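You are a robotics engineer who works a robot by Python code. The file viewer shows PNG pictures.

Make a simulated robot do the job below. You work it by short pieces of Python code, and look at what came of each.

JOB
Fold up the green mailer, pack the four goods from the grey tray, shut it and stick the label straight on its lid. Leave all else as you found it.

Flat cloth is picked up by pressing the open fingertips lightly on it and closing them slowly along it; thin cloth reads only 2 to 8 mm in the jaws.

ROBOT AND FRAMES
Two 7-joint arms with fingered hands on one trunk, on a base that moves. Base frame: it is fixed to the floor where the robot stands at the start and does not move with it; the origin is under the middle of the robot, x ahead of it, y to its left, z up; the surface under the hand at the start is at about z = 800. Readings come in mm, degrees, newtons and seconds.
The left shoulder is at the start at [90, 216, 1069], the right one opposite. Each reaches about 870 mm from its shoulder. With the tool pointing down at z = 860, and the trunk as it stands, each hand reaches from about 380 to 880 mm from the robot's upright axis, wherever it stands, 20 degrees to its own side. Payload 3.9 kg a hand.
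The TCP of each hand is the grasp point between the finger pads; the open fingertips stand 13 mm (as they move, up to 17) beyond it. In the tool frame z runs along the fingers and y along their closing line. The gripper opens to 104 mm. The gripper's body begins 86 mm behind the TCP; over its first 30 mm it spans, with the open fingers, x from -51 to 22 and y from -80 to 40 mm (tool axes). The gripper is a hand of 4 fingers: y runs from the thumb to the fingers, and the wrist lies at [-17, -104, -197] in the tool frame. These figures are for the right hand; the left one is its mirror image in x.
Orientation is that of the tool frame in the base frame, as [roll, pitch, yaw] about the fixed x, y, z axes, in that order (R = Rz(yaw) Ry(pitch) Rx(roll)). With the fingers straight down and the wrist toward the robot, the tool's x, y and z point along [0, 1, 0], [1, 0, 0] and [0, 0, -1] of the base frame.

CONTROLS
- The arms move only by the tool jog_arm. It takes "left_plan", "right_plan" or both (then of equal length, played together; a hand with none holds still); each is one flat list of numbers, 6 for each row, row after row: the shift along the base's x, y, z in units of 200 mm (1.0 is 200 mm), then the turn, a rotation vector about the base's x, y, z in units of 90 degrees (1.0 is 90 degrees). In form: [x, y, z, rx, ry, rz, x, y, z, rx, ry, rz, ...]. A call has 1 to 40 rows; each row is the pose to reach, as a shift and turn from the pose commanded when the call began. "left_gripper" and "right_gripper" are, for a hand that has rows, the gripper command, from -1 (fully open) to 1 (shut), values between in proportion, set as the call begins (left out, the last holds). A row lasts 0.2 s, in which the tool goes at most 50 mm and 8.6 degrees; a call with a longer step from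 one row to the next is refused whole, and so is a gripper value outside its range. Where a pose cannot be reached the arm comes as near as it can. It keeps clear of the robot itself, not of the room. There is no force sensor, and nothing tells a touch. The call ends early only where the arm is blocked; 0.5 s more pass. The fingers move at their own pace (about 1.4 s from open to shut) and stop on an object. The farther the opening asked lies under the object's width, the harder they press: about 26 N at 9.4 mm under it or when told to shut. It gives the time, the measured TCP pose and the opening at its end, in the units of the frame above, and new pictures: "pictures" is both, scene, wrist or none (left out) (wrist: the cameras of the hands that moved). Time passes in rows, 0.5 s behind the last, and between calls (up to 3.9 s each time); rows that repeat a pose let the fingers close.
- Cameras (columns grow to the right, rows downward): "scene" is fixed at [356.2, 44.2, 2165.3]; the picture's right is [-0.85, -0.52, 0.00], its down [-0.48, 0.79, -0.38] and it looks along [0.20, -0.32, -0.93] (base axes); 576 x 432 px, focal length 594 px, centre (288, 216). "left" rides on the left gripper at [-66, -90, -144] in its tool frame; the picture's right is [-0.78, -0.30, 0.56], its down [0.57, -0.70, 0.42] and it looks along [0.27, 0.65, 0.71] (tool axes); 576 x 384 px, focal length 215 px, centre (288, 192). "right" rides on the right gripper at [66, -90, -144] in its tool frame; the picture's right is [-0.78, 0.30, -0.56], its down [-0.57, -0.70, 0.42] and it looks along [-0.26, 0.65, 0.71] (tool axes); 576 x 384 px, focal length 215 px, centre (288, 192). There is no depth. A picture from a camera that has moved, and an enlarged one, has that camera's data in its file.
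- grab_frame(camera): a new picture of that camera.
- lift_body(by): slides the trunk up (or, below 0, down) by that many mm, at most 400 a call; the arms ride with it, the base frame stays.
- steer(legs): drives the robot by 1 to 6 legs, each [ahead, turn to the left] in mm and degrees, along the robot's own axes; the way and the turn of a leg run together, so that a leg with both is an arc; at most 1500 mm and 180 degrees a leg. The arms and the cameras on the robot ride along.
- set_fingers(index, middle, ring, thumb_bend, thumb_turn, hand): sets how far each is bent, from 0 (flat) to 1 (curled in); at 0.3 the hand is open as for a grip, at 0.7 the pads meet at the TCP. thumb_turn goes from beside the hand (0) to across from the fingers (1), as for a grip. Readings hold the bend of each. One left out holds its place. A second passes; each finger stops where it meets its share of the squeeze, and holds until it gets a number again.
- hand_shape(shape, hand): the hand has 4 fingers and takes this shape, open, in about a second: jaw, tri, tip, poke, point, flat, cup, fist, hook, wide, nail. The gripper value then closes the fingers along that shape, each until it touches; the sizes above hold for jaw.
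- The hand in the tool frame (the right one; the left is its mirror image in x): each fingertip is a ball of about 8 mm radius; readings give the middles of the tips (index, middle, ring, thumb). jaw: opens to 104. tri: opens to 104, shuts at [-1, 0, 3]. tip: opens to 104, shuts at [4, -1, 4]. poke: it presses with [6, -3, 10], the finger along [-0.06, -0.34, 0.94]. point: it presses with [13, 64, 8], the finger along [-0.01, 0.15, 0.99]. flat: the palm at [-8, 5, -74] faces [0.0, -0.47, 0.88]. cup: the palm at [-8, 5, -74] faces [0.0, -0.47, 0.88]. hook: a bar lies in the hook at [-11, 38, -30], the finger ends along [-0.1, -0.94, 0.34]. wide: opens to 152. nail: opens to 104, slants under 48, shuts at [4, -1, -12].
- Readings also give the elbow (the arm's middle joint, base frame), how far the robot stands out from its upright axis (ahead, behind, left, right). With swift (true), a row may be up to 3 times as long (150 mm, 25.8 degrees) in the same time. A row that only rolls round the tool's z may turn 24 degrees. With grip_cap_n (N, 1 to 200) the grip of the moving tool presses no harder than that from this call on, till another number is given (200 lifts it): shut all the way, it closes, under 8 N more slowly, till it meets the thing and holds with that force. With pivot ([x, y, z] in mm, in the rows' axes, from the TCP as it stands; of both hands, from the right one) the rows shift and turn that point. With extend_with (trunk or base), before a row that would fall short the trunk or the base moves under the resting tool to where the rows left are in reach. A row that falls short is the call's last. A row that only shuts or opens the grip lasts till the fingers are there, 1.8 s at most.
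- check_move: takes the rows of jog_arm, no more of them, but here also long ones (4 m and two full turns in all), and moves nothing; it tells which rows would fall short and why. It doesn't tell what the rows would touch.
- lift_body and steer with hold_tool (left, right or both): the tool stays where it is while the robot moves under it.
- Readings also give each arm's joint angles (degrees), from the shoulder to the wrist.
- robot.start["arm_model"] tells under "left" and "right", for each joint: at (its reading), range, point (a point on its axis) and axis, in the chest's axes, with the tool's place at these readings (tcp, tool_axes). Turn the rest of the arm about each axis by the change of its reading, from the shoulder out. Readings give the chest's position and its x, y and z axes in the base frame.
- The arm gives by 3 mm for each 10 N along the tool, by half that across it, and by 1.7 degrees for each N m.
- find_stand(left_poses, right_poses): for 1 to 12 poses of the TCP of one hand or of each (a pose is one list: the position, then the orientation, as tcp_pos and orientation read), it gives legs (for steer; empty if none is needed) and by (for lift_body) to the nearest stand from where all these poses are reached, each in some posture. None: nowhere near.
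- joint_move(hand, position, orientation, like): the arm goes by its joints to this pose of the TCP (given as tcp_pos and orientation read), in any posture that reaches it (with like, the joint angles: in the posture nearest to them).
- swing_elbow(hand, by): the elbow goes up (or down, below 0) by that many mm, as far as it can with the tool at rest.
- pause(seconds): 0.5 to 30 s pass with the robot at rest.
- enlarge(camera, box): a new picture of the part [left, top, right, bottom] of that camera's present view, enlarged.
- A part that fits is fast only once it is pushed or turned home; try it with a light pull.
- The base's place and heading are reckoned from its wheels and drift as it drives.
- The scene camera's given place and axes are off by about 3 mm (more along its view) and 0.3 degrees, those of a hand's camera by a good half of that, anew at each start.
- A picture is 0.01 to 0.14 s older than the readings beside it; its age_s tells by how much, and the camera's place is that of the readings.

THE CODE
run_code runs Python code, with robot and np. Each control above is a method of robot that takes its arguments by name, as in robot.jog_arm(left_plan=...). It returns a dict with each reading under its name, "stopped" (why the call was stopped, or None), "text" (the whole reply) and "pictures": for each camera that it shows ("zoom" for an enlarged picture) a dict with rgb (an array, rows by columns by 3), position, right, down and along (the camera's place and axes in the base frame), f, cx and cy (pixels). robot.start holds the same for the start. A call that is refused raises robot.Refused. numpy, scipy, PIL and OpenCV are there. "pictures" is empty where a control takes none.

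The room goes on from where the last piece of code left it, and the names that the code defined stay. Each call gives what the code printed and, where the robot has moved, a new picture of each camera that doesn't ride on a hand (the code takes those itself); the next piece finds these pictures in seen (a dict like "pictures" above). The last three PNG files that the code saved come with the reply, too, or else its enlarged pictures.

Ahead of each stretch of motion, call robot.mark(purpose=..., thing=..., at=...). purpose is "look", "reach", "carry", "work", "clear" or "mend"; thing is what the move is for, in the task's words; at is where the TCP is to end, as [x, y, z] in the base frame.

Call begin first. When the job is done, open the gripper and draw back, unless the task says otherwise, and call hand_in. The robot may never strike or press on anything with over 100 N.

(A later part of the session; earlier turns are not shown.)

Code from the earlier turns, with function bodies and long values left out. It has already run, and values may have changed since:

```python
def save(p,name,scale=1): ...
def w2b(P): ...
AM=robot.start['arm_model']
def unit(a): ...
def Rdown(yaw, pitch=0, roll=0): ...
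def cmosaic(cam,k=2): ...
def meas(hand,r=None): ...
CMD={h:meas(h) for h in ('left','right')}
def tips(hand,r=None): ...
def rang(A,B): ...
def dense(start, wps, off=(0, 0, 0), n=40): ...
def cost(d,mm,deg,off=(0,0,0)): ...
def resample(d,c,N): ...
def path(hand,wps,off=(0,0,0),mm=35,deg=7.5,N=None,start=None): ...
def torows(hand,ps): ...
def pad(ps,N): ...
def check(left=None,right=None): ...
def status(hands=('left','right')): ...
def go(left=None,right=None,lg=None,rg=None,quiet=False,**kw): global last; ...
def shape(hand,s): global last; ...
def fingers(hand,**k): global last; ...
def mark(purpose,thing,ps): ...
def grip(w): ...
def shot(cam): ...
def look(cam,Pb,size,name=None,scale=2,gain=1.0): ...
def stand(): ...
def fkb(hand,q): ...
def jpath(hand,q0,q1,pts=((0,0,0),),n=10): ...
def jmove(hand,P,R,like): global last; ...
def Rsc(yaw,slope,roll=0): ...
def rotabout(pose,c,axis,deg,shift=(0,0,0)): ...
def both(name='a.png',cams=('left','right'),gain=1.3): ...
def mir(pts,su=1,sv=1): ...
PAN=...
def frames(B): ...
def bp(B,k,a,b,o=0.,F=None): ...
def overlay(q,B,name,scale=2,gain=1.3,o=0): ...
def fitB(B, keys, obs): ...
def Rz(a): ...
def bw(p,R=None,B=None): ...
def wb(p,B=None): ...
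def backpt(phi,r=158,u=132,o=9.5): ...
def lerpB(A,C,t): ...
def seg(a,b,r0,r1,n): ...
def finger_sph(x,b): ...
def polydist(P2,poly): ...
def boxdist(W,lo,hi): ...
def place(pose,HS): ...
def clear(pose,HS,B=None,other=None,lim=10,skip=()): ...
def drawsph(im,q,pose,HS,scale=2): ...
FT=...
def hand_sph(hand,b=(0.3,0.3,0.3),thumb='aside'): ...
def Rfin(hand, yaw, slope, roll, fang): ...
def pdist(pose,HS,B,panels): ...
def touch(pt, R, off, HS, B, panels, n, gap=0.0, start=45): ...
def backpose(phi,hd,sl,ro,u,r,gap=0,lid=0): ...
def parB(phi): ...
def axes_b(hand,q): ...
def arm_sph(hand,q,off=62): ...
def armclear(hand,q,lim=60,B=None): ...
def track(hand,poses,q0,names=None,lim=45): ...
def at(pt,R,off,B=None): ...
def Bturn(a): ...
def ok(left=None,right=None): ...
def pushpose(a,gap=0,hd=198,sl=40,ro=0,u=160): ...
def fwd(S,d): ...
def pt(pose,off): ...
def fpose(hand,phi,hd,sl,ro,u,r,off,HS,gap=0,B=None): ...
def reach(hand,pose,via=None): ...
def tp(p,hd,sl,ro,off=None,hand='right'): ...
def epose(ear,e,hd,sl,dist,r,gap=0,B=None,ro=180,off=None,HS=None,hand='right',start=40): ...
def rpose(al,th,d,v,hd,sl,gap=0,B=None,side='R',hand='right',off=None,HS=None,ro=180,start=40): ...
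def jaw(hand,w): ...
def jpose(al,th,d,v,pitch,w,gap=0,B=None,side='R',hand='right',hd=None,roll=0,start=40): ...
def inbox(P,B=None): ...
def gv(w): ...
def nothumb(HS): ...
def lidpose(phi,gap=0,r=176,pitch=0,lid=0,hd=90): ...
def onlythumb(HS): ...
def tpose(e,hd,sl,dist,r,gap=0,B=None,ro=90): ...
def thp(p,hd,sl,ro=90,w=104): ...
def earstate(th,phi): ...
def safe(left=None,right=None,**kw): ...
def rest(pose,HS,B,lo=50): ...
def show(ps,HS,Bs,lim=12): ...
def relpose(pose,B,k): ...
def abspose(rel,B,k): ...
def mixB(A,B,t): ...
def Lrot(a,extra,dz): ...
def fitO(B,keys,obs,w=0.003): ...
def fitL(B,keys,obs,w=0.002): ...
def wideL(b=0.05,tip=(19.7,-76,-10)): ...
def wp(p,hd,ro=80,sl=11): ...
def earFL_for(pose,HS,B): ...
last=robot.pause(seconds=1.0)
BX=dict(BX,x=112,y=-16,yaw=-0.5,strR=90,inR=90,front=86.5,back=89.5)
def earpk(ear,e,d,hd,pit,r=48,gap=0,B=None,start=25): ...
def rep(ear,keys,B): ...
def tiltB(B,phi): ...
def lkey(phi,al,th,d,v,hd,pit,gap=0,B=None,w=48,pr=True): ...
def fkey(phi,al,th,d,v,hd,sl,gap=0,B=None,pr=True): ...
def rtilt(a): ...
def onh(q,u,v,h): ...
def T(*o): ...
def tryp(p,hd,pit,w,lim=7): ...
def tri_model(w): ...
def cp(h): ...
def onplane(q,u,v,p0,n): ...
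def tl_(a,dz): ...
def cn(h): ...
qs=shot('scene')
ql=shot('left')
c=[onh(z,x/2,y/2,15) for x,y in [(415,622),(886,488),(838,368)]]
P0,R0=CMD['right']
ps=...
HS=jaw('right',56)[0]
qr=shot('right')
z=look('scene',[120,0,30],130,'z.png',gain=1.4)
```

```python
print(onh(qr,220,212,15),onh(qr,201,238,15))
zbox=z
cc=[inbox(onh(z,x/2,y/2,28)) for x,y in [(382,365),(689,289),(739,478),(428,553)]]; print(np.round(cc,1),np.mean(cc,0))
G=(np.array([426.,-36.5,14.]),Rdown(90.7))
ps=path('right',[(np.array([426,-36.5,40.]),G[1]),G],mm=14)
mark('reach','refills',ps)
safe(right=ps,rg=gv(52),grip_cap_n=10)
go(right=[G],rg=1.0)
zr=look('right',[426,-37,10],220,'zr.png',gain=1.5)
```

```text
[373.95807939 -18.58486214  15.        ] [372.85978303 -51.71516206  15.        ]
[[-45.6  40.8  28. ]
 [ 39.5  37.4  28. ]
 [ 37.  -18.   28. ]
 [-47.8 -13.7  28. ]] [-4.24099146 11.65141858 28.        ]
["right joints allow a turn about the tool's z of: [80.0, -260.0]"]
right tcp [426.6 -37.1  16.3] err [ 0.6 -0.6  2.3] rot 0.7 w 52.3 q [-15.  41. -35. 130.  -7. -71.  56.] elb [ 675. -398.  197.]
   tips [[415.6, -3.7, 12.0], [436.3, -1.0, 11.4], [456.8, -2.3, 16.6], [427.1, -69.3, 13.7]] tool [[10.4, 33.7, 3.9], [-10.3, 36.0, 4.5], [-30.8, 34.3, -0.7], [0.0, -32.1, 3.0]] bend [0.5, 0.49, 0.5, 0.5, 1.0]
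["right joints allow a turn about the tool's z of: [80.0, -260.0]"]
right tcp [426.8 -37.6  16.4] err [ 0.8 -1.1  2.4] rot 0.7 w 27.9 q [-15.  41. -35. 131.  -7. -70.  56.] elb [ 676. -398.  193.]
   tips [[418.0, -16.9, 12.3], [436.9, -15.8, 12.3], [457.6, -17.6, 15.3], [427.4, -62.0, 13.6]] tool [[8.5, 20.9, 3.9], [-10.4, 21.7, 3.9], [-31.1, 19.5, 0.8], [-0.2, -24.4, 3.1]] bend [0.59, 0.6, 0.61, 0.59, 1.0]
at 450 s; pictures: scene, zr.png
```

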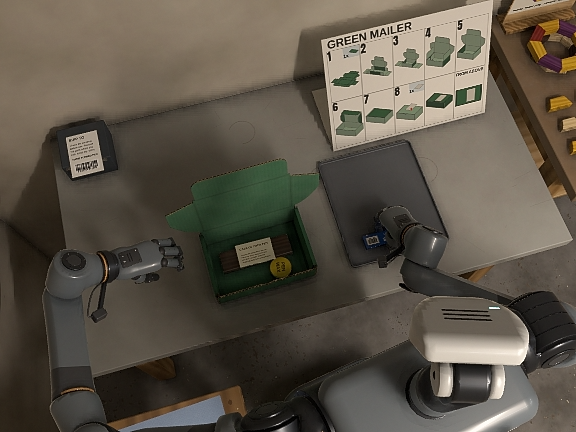

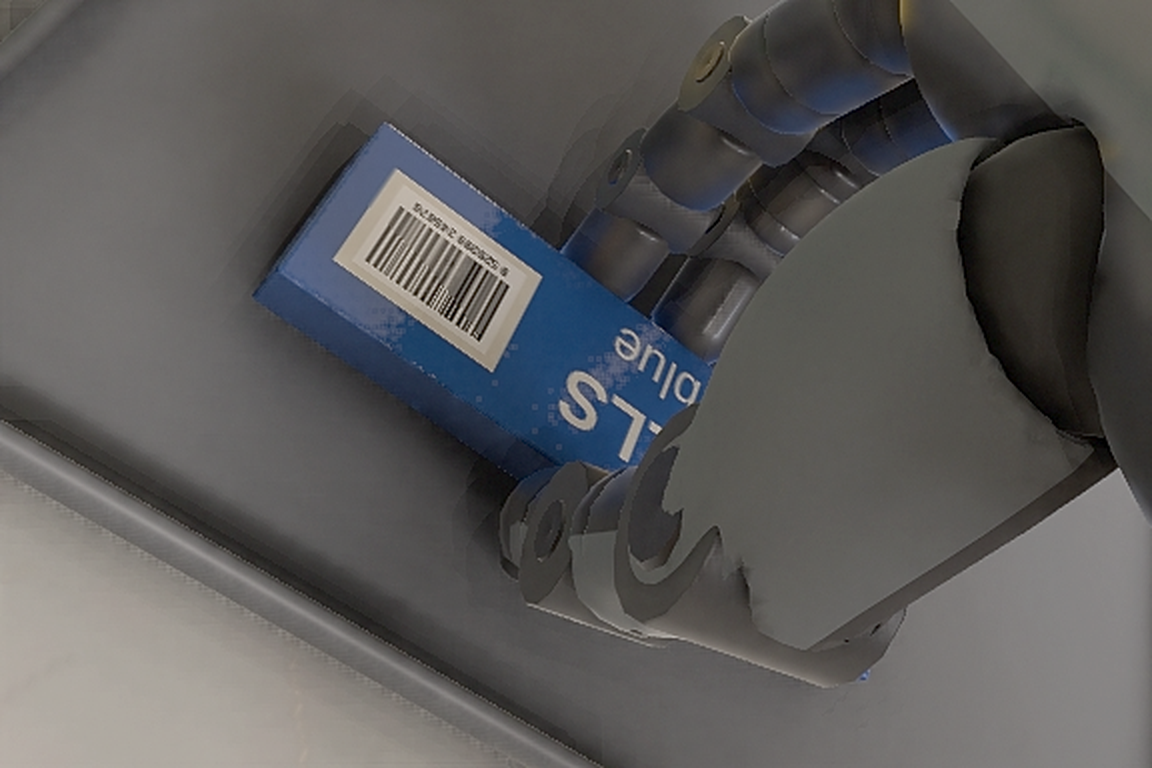

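```python
Rp=Rdown(91.3)
PL=(bw([-8,11,41.]),Rp)
ps=path('right',[(np.array([424,-36.5,50.]),G[1]),(np.array([385,-34,105.]),G[1]),(np.array([300,-28,120.]),Rp),(np.array([150,-18,120.]),Rp),(bw([-6,-4,100.]),Rp),(bw([-8,9,62.]),Rp),(bw([-8,11,50.]),Rp)],mm=36)
HS=jaw('right',30)[0]
for p in ps+[PL]: print(p[0].round(),clear(p,HS,BX,lim=12,skip=('base','goods','tray')))
mark('carry','refills',PL[0])
safe(right=ps)
zr=look('right',[112,5,30],300,'zr.png',gain=1.5)
zl=look('left',[120,5,28],190,'zl.png',gain=1.4)
```

```text
[424. -36.  47.] {}
[406. -35.  75.] {}
[387. -34. 102.] {}
[355. -32. 110.] {}
[323. -30. 116.] {}
[290. -27. 120.] {}
[256. -25. 120.] {}
[223. -23. 120.] {}
[190. -21. 120.] {}
[156. -18. 120.] {}
[127. -12. 107.] {}
[114.  -3.  82.] {}
[112.   6.  50.] {}
[112.   6.  41.] {'middle/back': 11}
["right joints allow a turn about the tool's z of: [20.0, -180.0]"]
right tcp [111.3   2.7  50.7] err [-1.  -2.9  0.7] rot 0.9 w 26.9 q [ 28.   2. -60.  91. -10. -92.  73.] elb [ 445. -224.  172.]
   tips [[102.1, 23.2, 46.5], [121.0, 24.6, 46.6], [141.5, 22.7, 50.2], [112.4, -20.2, 48.5]] tool [[8.5, 20.9, 3.9], [-10.4, 21.7, 3.9], [-30.9, 19.1, 0.3], [-0.4, -22.8, 2.5]] bend [0.6, 0.6, 0.61, 0.6, 1.0]
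at 453 s; pictures: scene, zr.png, zl.png
```

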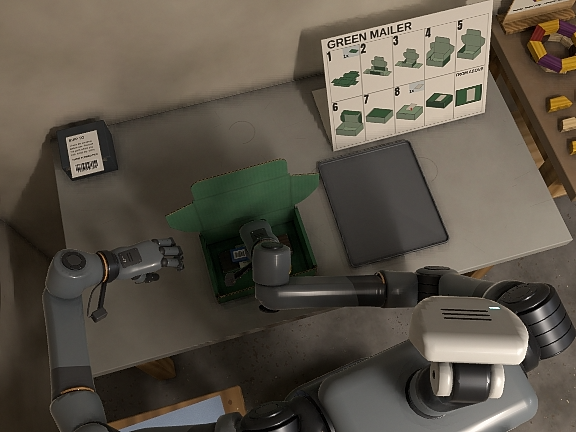

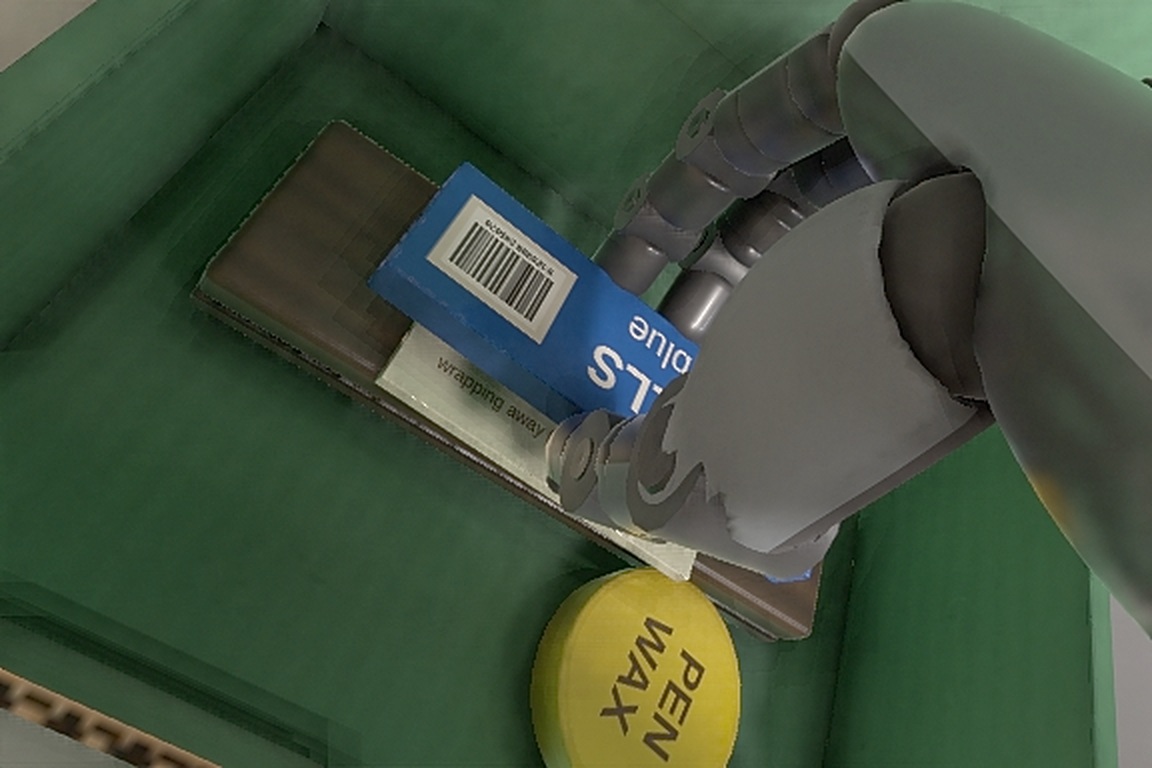

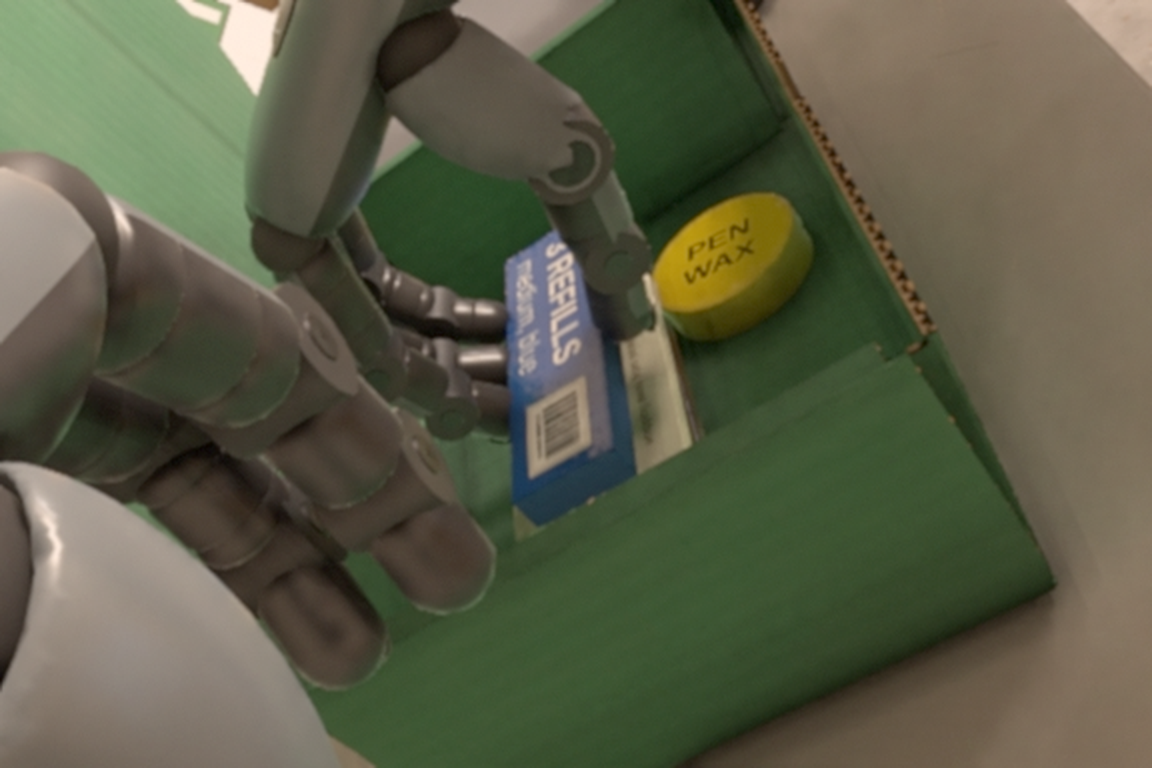

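```python
PL=(bw([-8,13,41.3]),Rp)
safe(right=path('right',[PL],mm=5),quiet=True)
mark('clear','refills',PL[0])
go(right=[PL],rg=gv(46))
zl=look('left',[120,5,28],190,'zl.png',gain=1.4)
print(AM['left']['range'],AM['right']['range'])
print(FT)
print(last['text'])
```

```text
["right joints allow a turn about the tool's z of: [20.0, -180.0]"]
["right joints allow a turn about the tool's z of: [20.0, -180.0]"]
right tcp [112.5   6.2  42.2] err [ 0.3 -1.3  0.9] rot 0.8 w 44.8 q [ 28.   2. -60.  90. -10. -90.  73.] elb [ 449. -224.  172.]
   tips [[101.7, 35.7, 37.8], [123.4, 37.9, 38.0], [143.8, 38.4, 40.4], [112.7, -26.4, 39.3]] tool [[9.8, 29.9, 4.1], [-11.9, 31.4, 3.9], [-32.4, 31.2, 1.5], [0.8, -32.6, 3.2]] bend [0.52, 0.52, 0.52, 0.53, 1.0]
[[-66.0, 170.0], [-23.0, 147.0], [-147.0, 147.0], [2.0, 144.0], [-164.0, 164.0], [-115.0, 115.0], [-172.0, 172.0]] [[-66.0, 170.0], [-23.0, 147.0], [-147.0, 147.0], [2.0, 144.0], [-164.0, 164.0], [-115.0, 115.0], [-172.0, 172.0]]
{'index': {0.0: [(31, -74), (62, -48), (81, -32), (94, -22)], 0.3: [(31, -74), (45, -36), (54, -12), (59, 3)], 0.55: [(31, -74), (36, -34), (33, -11), (27.5, 3.5)], 0.7: [(31, -74), (24, -35), (14, -12), (8, 4)], 1.0: [(31, -74), (7, -38), (-16, -41), (-7, -56)], 0.12: [(31, -74), (56, -43), (71, -24), (82, -11)]}, 'middle': {0.0: [(33, -72), (70, -45), (90, -29), (103, -19)], 0.3: [(33, -72), (61, -38), (65, -12), (60, 4)], 0.55: [(33, -72), (48, -29), (40, -8), (28, 3)], 0.7: [(33, -72), (36, -26), (21, -6), (8, 4)], 1.0: [(33, -72), (6, -29), (-20, -37), (-7, -56)], 0.12: [(33, -72), (66, -42), (80, -21), (89, -6)]}, 'ring': {0.0: [(31, -74), (64, -49), (84, -33), (97, -23)], 0.3: [(31, -74), (54, -39), (60, -15), (59.5, 0.4)], 0.55: [(31, -74), (42, -33), (37, -11), (28, 1)], 0.7: [(31, -74), (30, -31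), (19, -10), (8, 0)], 1.0: [(31, -74), (6, -34), (-20, -42), (-9, -61)], 0.12: [(31, -74), (60, -44), (73, -24), (83, -10.5)]}}
clock: 454.7
left_tcp_pos: [778.7, -138.7, 928.9]
left_orientation: [164.1, -0.2, -32.7]
left_grip_width: 39.8
left_shape: jaw
left_bend: [0.54, 0.55, 0.55, 0.55, 1.0]
left_fingertips: [[-9.2, 27.8, 3.5], [10.7, 27.1, 4.4], [32.2, 28.4, -0.4], [0.2, -29.2, 2.8]]
left_joint angles: [25.2, 73.3, -39.7, 76.1, -45.0, 74.9, 79.1]
left_elbow: [616.5, 198.6, 1147.5]
right_tcp_pos: [660.9, -297.8, 842.2]
right_orientation: [-179.4, 0.0, 49.1]
right_grip_width: 44.8
right_shape: jaw
right_bend: [0.52, 0.52, 0.52, 0.53, 1.0]
right_fingertips: [[9.8, 29.9, 4.1], [-11.9, 31.4, 3.9], [-32.4, 31.2, 1.5], [0.8, -32.6, 3.2]]
right_joint angles: [28.0, 1.7, -59.9, 90.2, -10.1, -90.1, 73.0]
right_elbow: [263.6, -389.0, 972.1]
right joints allow a turn about the tool's z of: [20.0, -180.0]
trunk travel left (down, up): [-676.0, 264.0]
robot x, y, heading: [192.8, -101.3, -34.9]
stands out: [562.0, 235.0, 562.0, 286.0]
chest position: [194.6, -100.9, 1223.1]
chest axes: [[0.82, -0.5723, -0.0001], [0.5723, 0.82, -0.0002], [0.0002, 0.0001, 1.0]]
at 455 s; pictures: scene, zl.png
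```

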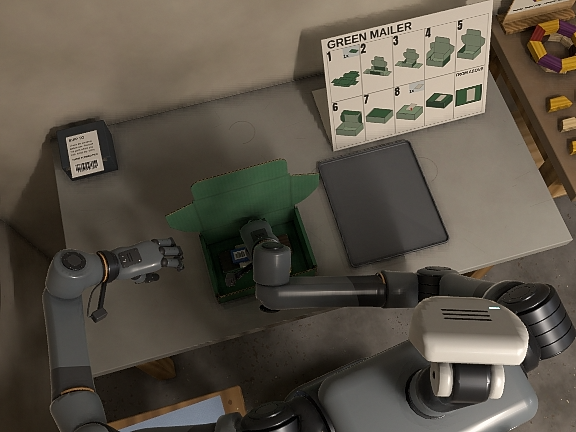

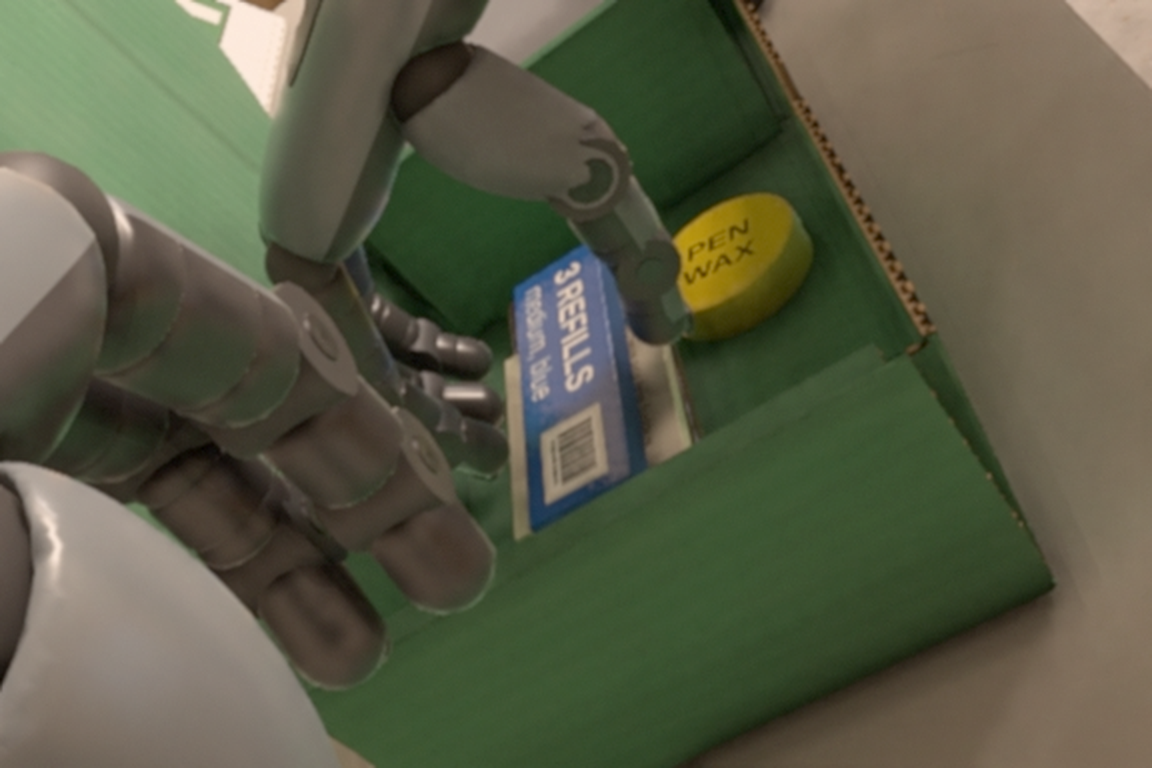

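```python
z=look('scene',[120,60,150],190); overlay(z,BX,'z.png',gain=1.4)
ql=shot('left'); overlay(ql,BX,'l.png')
qr=shot('right'); overlay(qr,BX,'r.png',gain=1.6)
```

```text
at 455 s; pictures: z.png, l.png, r.png
```

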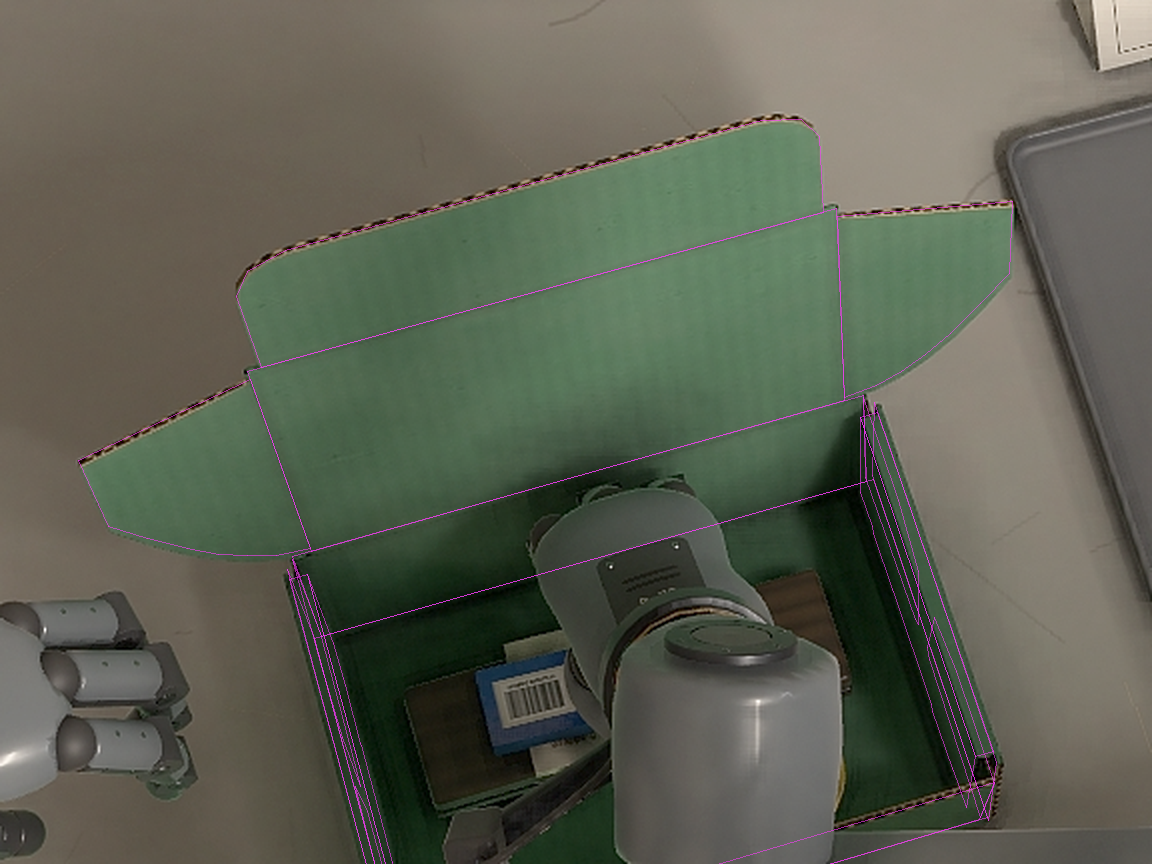

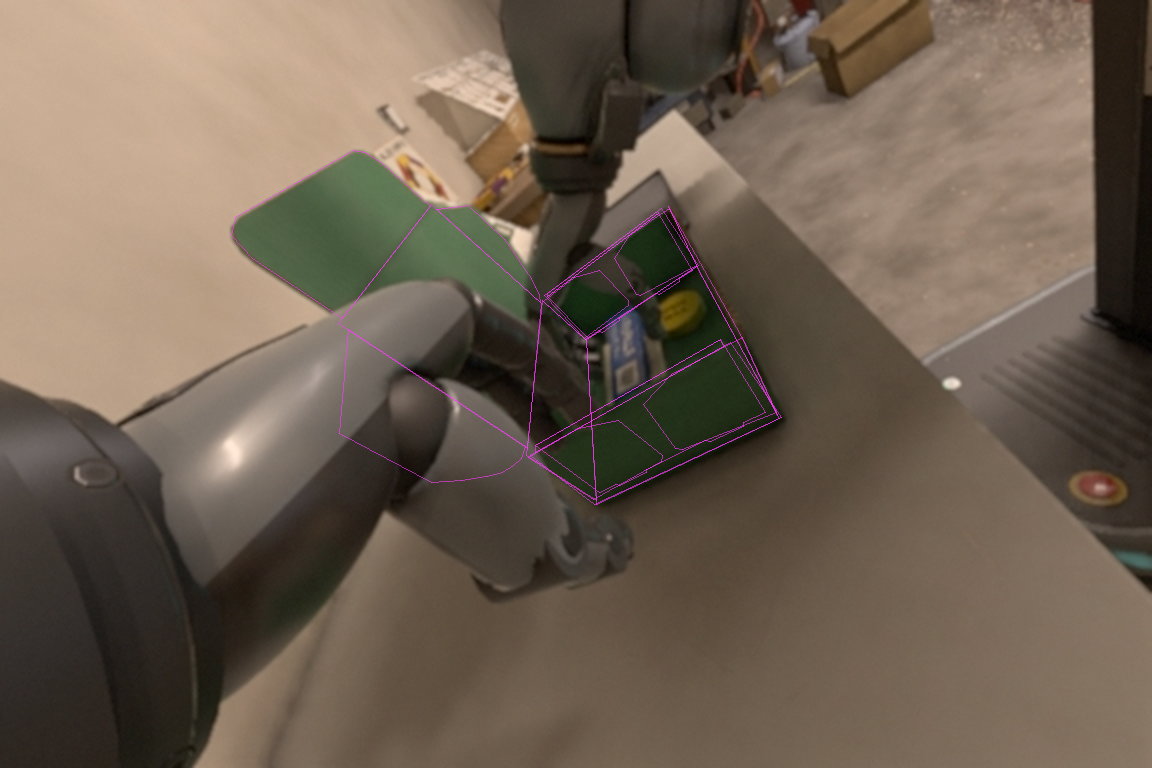

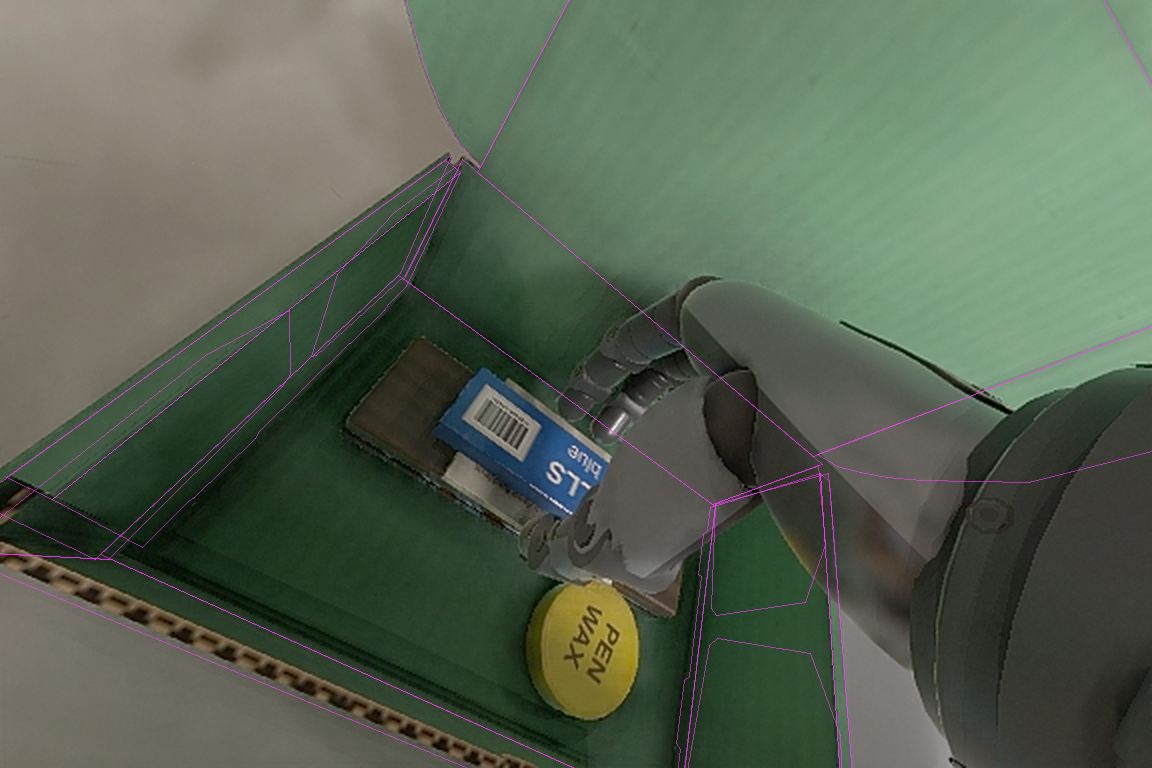

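```python
def tuckpose(th,lid,p,dp=49,u=0,hd=90,B=None,dz=0):
    Bk=dict(B or BX,tuck=th,lid=lid); P=bp(Bk,'tuck',u,296+dp)+[0,0,dz]
    R=Rz(Bk['yaw'])@Rdown(90,p)
    return (P-R@np.array([0,0,3.5]),R),Bk
keys=[(0,0,-3,0),(15,0,12,-1.5),(35,-2,27,-1),(60,-5,43,0),(90,-8,60,0),(120,-10,76,0)]
KP=[tuckpose(t,l,p,dz=dz) for t,l,p,dz in keys]
HS=hand_sph('right',(.69,.69,.5),2)
for (p,Bk),k in zip(KP,keys): print(k,p[0].round(1),clear(p,HS,Bk,lim=12,other=(CMD['left'],jaw('left',40)[0])))
P0,R0=CMD['right']
T0=KP[0][0]
app=path('right',[(P0+[0,-4,45],R0),(P0+[2,-8,150],R0),(np.array([116,22,285.]),R0),(np.array([118,58,318.]),T0[1]),(T0[0]+[0,1,38],T0[1]),T0],mm=42)
HS=jaw('right',45)[0]
for p in app: print(p[0].round(),clear(p,HS,BX,lim=12,skip=('base',)))
q=track('right',app[::2]+[k[0] for k in KP],last['right_joint angles'])
fold=path('right',[k[0] for k in KP[1:]],start=T0,mm=12,deg=6)
print(len(app),len(fold),ok(right=app+fold))
```

```text
(0, 0, -3, 0) [118.3  92.5 274. ] {'index/tuck': 2, 'indextip/tuck': 0, 'middle/tuck': 5, 'middletip/tuck': 0, 'thumb/tuck': 6, 'thumbtip/tuck': -1}
(15, 0, 12, -1.5) [118.6  78.8 271.9] {'index/tuck': 2, 'indextip/tuck': -1, 'middle/tuck': 5, 'middletip/tuck': -1, 'thumb/tuck': 6, 'thumbtip/tuck': -1}
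(35, -2, 27, -1) [118.8  68.5 266.5] {'index/tuck': 2, 'indextip/tuck': -1, 'middle/tuck': 5, 'middletip/tuck': -1, 'thumb/tuck': 5, 'thumbtip/tuck': -1}
(60, -5, 43, 0) [119.   60.8 254. ] {'index/tuck': 3, 'indextip/tuck': -1, 'middle/tuck': 6, 'middletip/tuck': -1, 'thumb/tuck': 3, 'thumbtip/tuck': -1}
(90, -8, 60, 0) [119.1  57.5 231.2] {'index/tuck': 4, 'indextip/tuck': -1, 'middle/tuck': 6, 'middletip/tuck': -1, 'thumb/tuck': 0, 'thumbtip/tuck': -2}
(120, -10, 76, 0) [119.   62.6 205.4] {'index/tuck': 4, 'indextip/tuck': -2, 'middle/tuck': 6, 'middletip/tuck': -2, 'thumb/tuck': -4, 'thumbtip/tuck': -3}
[112.   4.  82.] {}
[113.   2. 123.] {}
[114.   1. 164.] {}
[114.   3. 205.] {}
[115.  12. 245.] {}
[116.  22. 285.] {}
[118.  52. 312.] {'indextip/tuck': 10, 'middletip/tuck': 10}
[118.  90. 313.] {}
[118.  92. 274.] {}
0 0.0 [ 47.  14. -72. 100.  11. -96.  90.] elb [ 475. -140.  233.] wr [ 131. -100.  279.] {}
1 0.0 [ 70.  23. -79. 111.  35. -98. 104.] elb [482. -74. 345.] wr [ 133. -103.  361.] {}
2 0.0 [107.  33. -95. 115.  66. -80. 116.] elb [473. -75. 539.] wr [134. -92. 441.] {}
3 0.0 [112.  36. -91. 107.  77. -78. 104.] elb [482. -87. 571.] wr [137. -43. 513.] {}
4 0.0 [104.  34. -91. 100.  71. -76.  99.] elb [478. -72. 530.] wr [137.  -1. 476.] {}
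5 0.0 [104.  34. -91. 100.  71. -76.  99.] elb [478. -72. 530.] wr [137.  -1. 476.] {}
6 0.0 [103.  34. -94. 110.  52. -83. 113.] elb [481. -69. 521.] wr [139. -64. 442.] {}
7 0.0 [ 98.  31. -98. 114.  32. -93. 120.] elb [473. -63. 491.] wr [ 140. -113.  394.] {}
8 0.1 [  67.   22.  -85.  107.  -12. -105.  101.] elb [481. -82. 324.] wr [ 141. -149.  327.] {}
9 0.1 [ 36.  11. -72.  94. -60. -87.  89.] elb [ 480. -184.  193.] wr [ 141. -164.  239.] {}
10 0.0 [ 24.   6. -63.  79. -92. -76. 103.] elb [ 472. -237.  162.] wr [ 141. -153.  152.] {}
9 14 every row is in reach
at 455 s; pictures: scene
```

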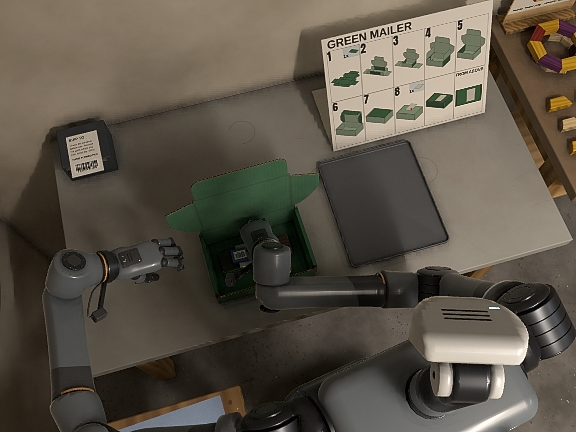

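```python
app=path('right',[(P0+[0,-4,45],R0),(P0+[2,-8,150],R0),(np.array([116,18,290.]),R0),(np.array([118,55,326.]),T0[1]),(T0[0]+[0,-1,45],T0[1]),(T0[0]+[0,1.5,14],T0[1]),(T0[0]+[0,1.5,0],T0[1])],mm=38)
mark('reach','tuck flap of the mailer',app)
safe(right=app)
ql=shot('left'); overlay(ql,BX,'l.png')
qr=shot('right'); overlay(qr,BX,'r.png',gain=1.6)
z=look('scene',[120,20,100],190,'z.png',gain=1.4)
```

```text
["right joints allow a turn about the tool's z of: [80.0, -140.0]"]
right tcp [119.2  93.3 275.2] err [ 0.9 -0.7  1.2] rot 0.9 w 45.1 q [  74.   22.  -59.   96.   43. -101.   83.] elb [467. -68. 376.]
   tips [[108.5, 122.5, 269.1], [130.2, 124.7, 269.2], [150.7, 125.2, 271.6], [119.3, 60.5, 274.2]] tool [[9.8, 29.9, 4.1], [-11.9, 31.4, 3.9], [-32.4, 31.2, 1.5], [0.8, -32.6, 3.2]] bend [0.52, 0.52, 0.52, 0.53, 1.0]
at 457 s; pictures: scene, l.png, r.png, z.png
```

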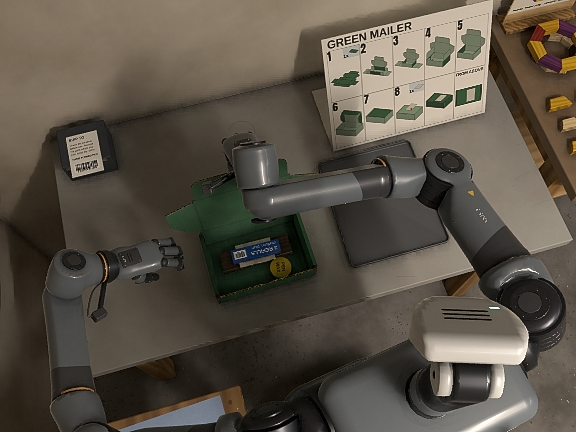

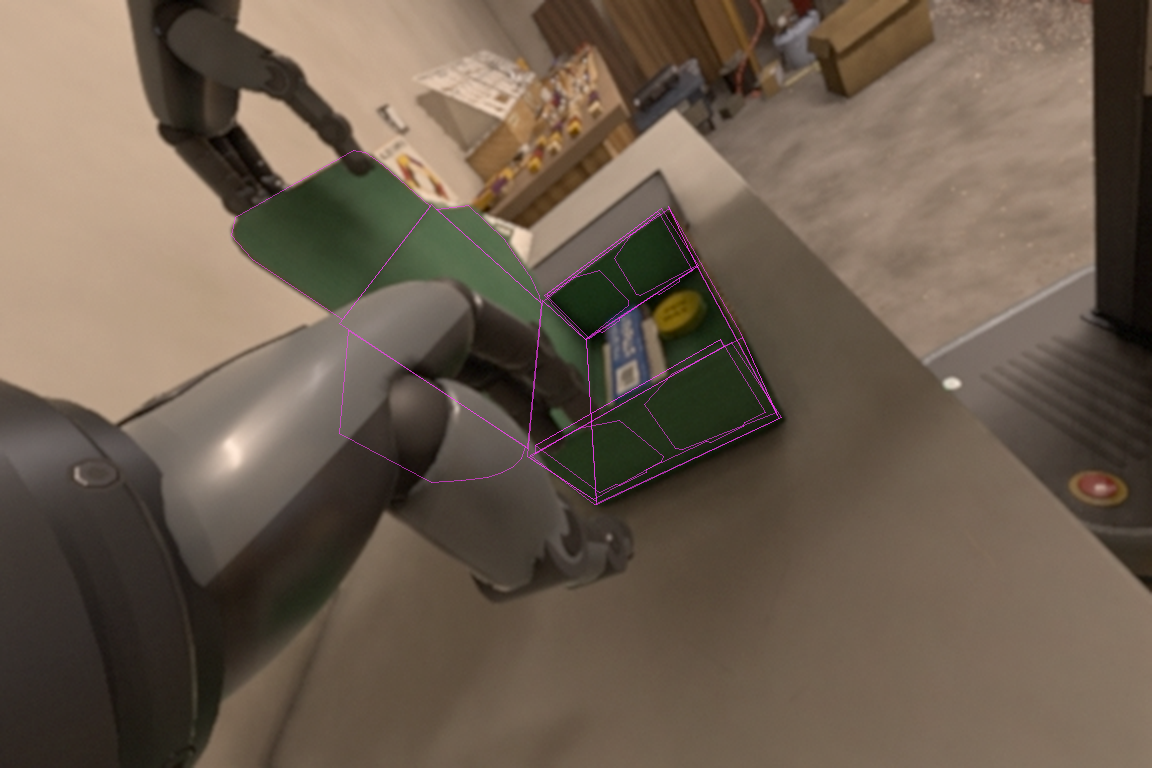

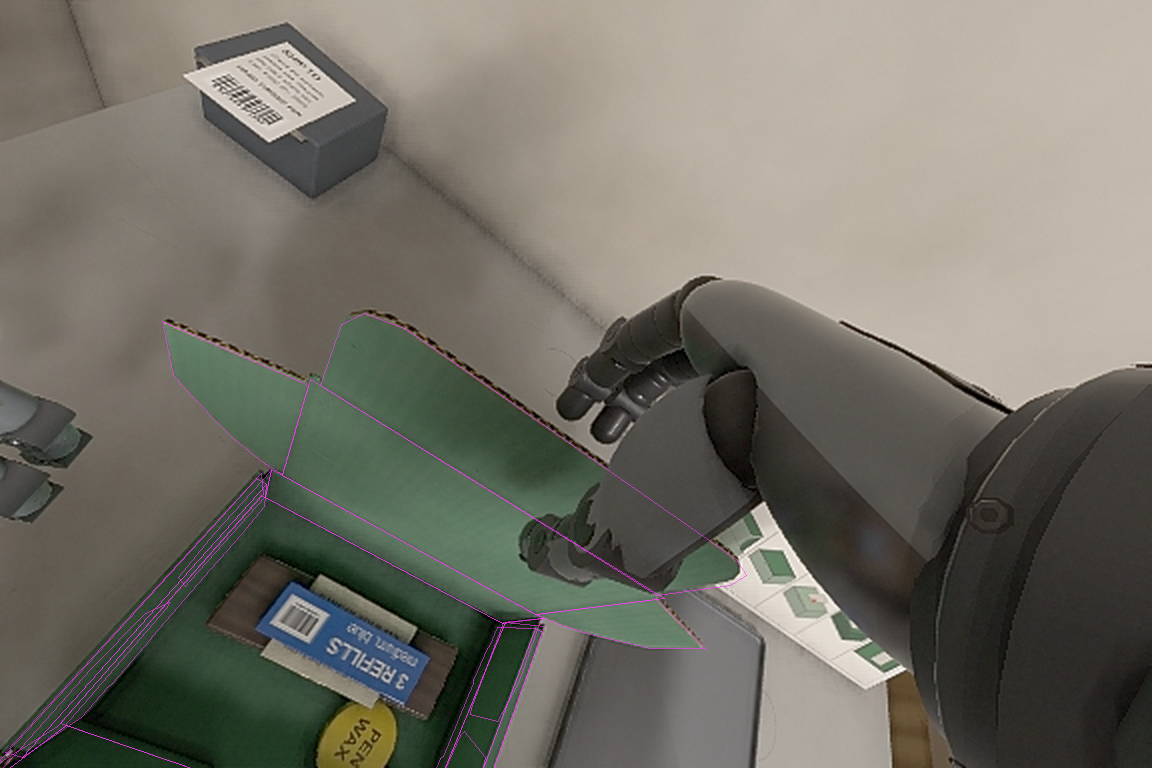

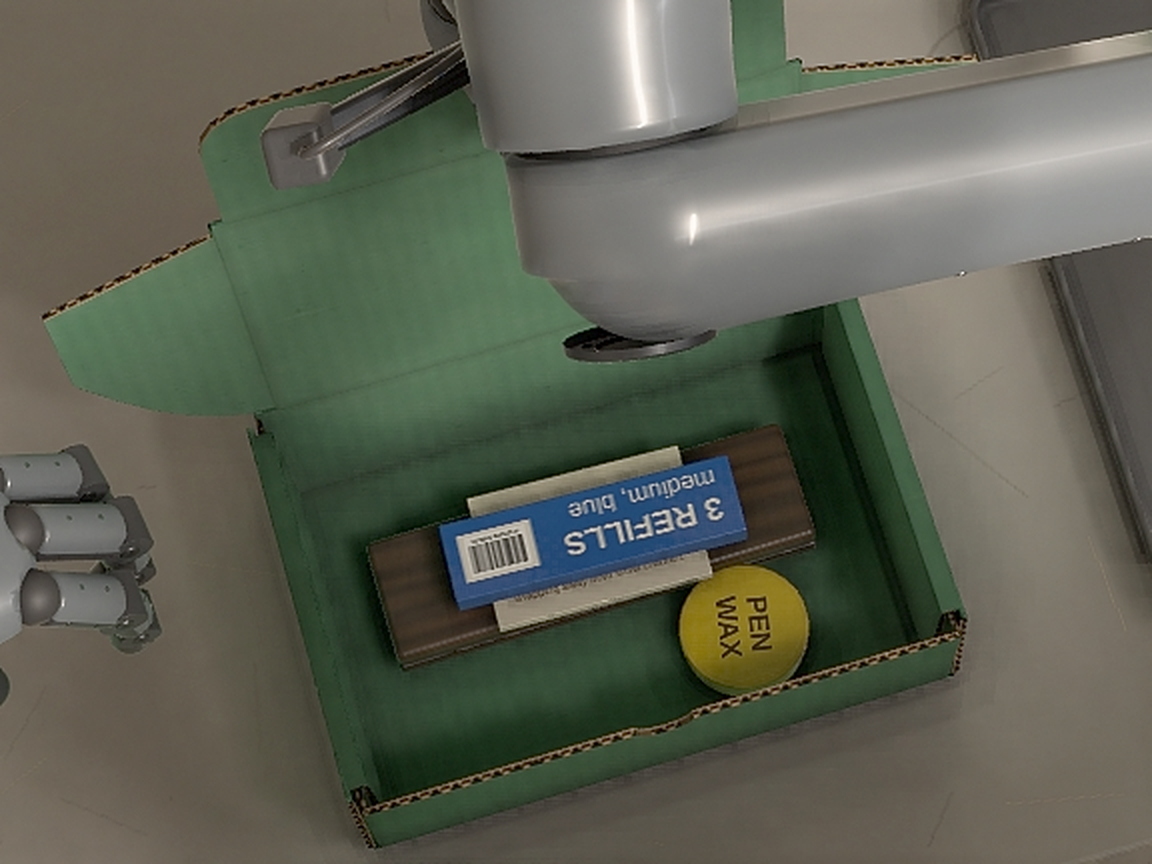

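```python
zlab=look('right',[-224,340,70],110,'zlab.png',gain=1.3)
mark('work','tuck flap of the mailer',KP[-1][0][0])
fingers('right',index=0.72,middle=0.72,thumb_bend=0.72); status(('right',))
ql=shot('left'); overlay(ql,BX,'l.png')
qr=shot('right'); overlay(qr,BX,'r.png',gain=1.6)
```

```text
right tcp [119.   92.7 275.2] err [ 0.7 -1.2  1.2] rot 0.9 w 8.8 q [  74.   22.  -59.   96.   43. -101.   83.] elb [467. -68. 372.]
   tips [[110.4, 109.9, 269.2], [130.3, 110.8, 270.1], [150.5, 124.7, 271.6], [115.1, 86.3, 273.3]] tool [[8.1, 17.8, 4.8], [-11.8, 18.1, 3.9], [-32.4, 31.2, 1.5], [4.1, -6.2, 2.3]] bend [0.62, 0.62, 0.52, 0.71, 1.0]
at 459 s; pictures: scene, zlab.png, l.png, r.png
```

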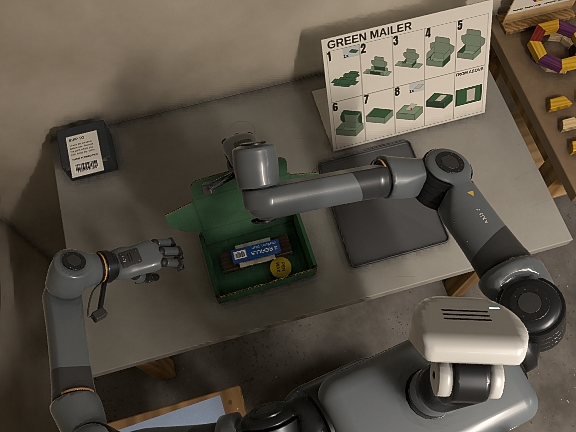

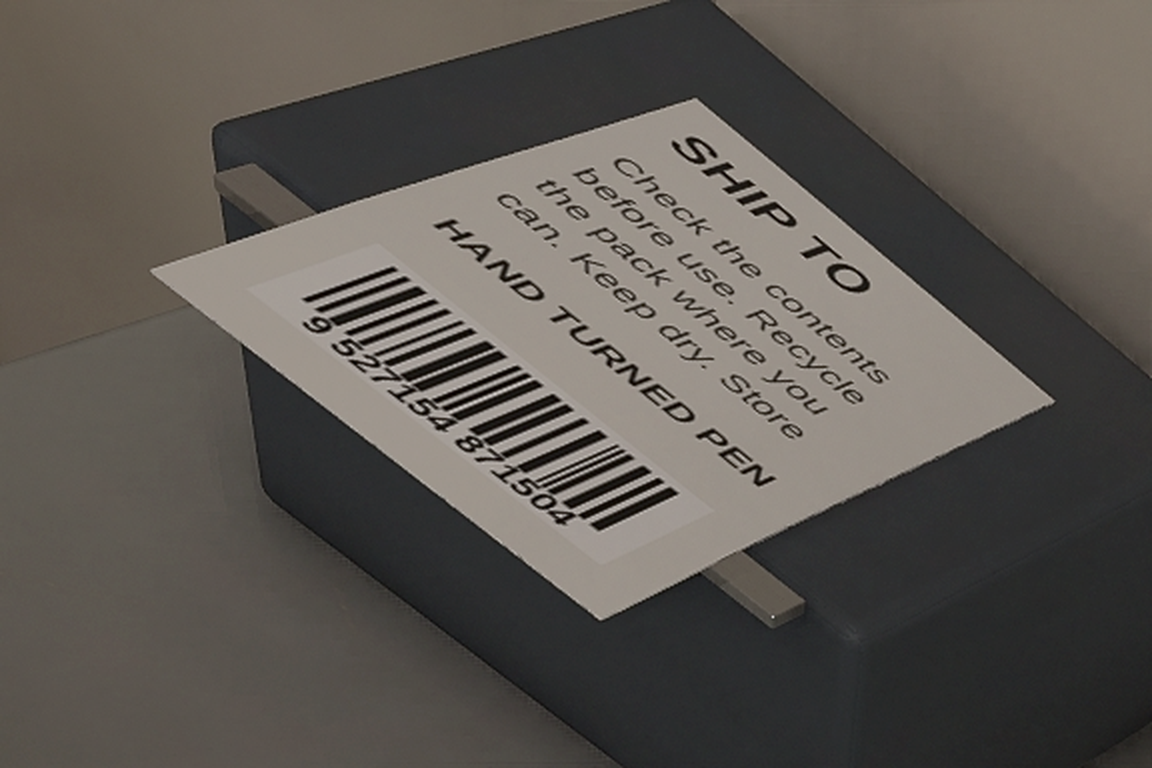

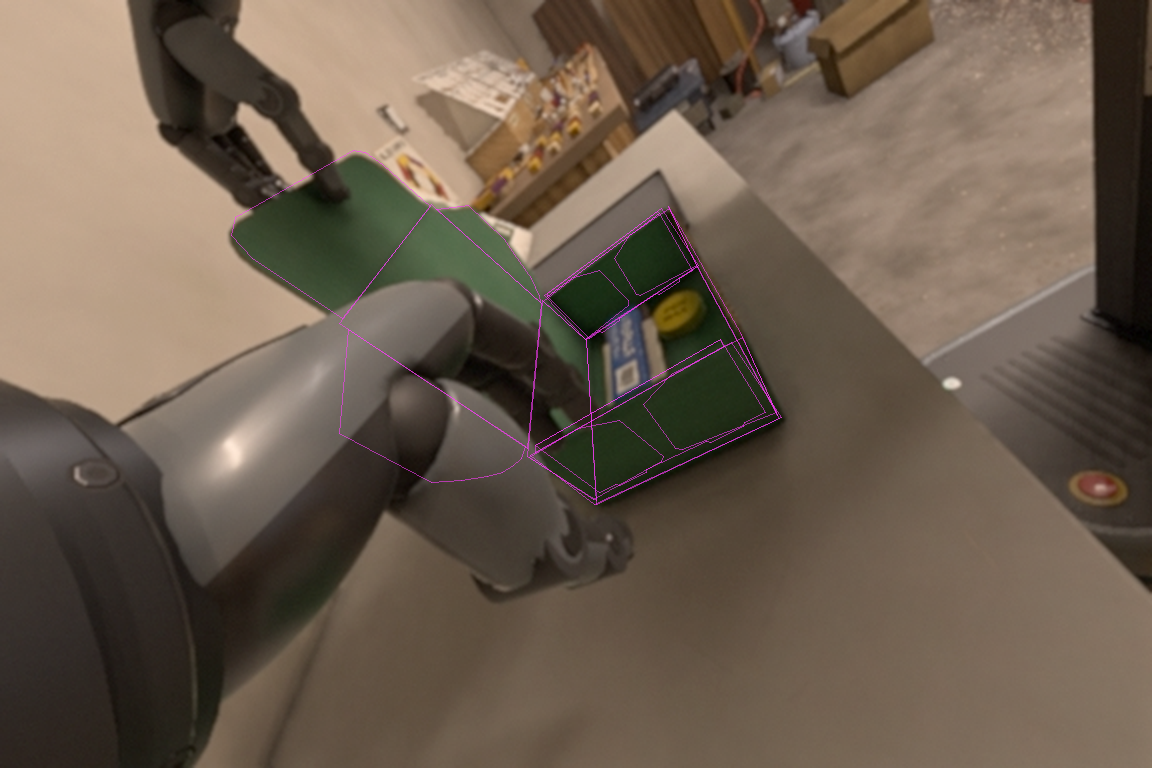

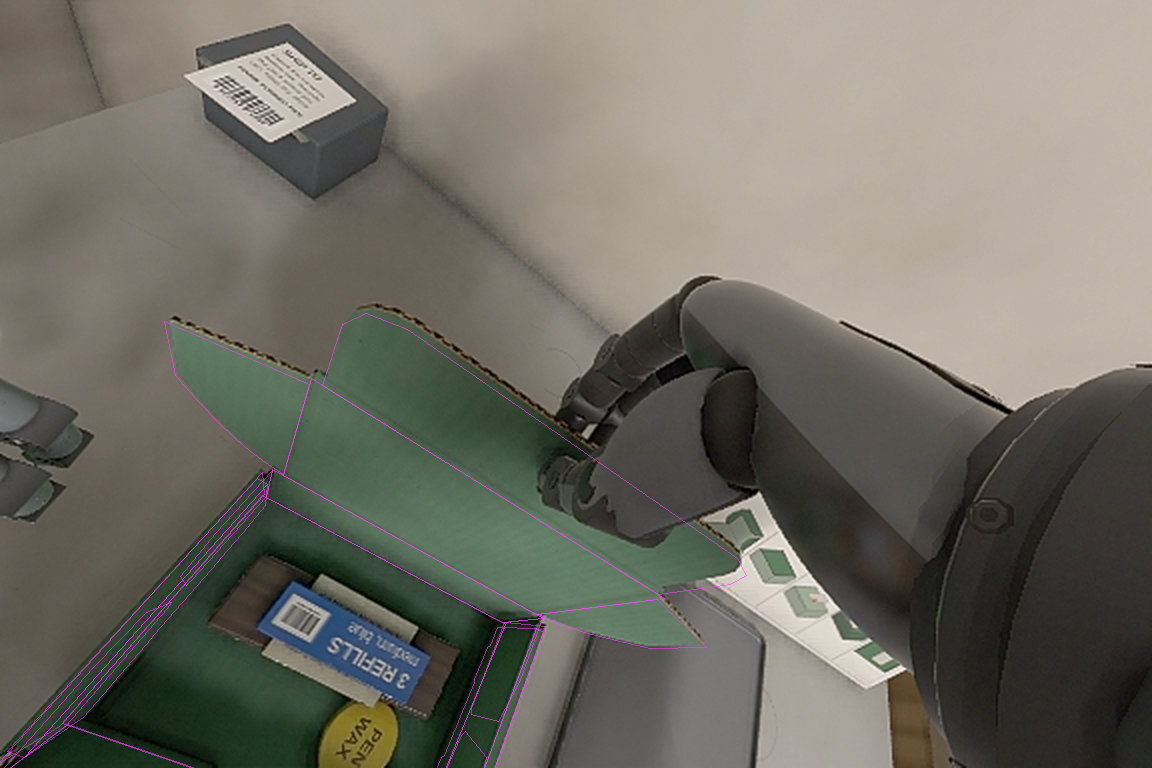

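```python
r=robot.grab_frame(camera='right'); print(r['text'][:900])
overlay(r['pictures']['right'],BX,'r.png',gain=1.6)
```

```text
taken
at 459 s; pictures: r.png
```

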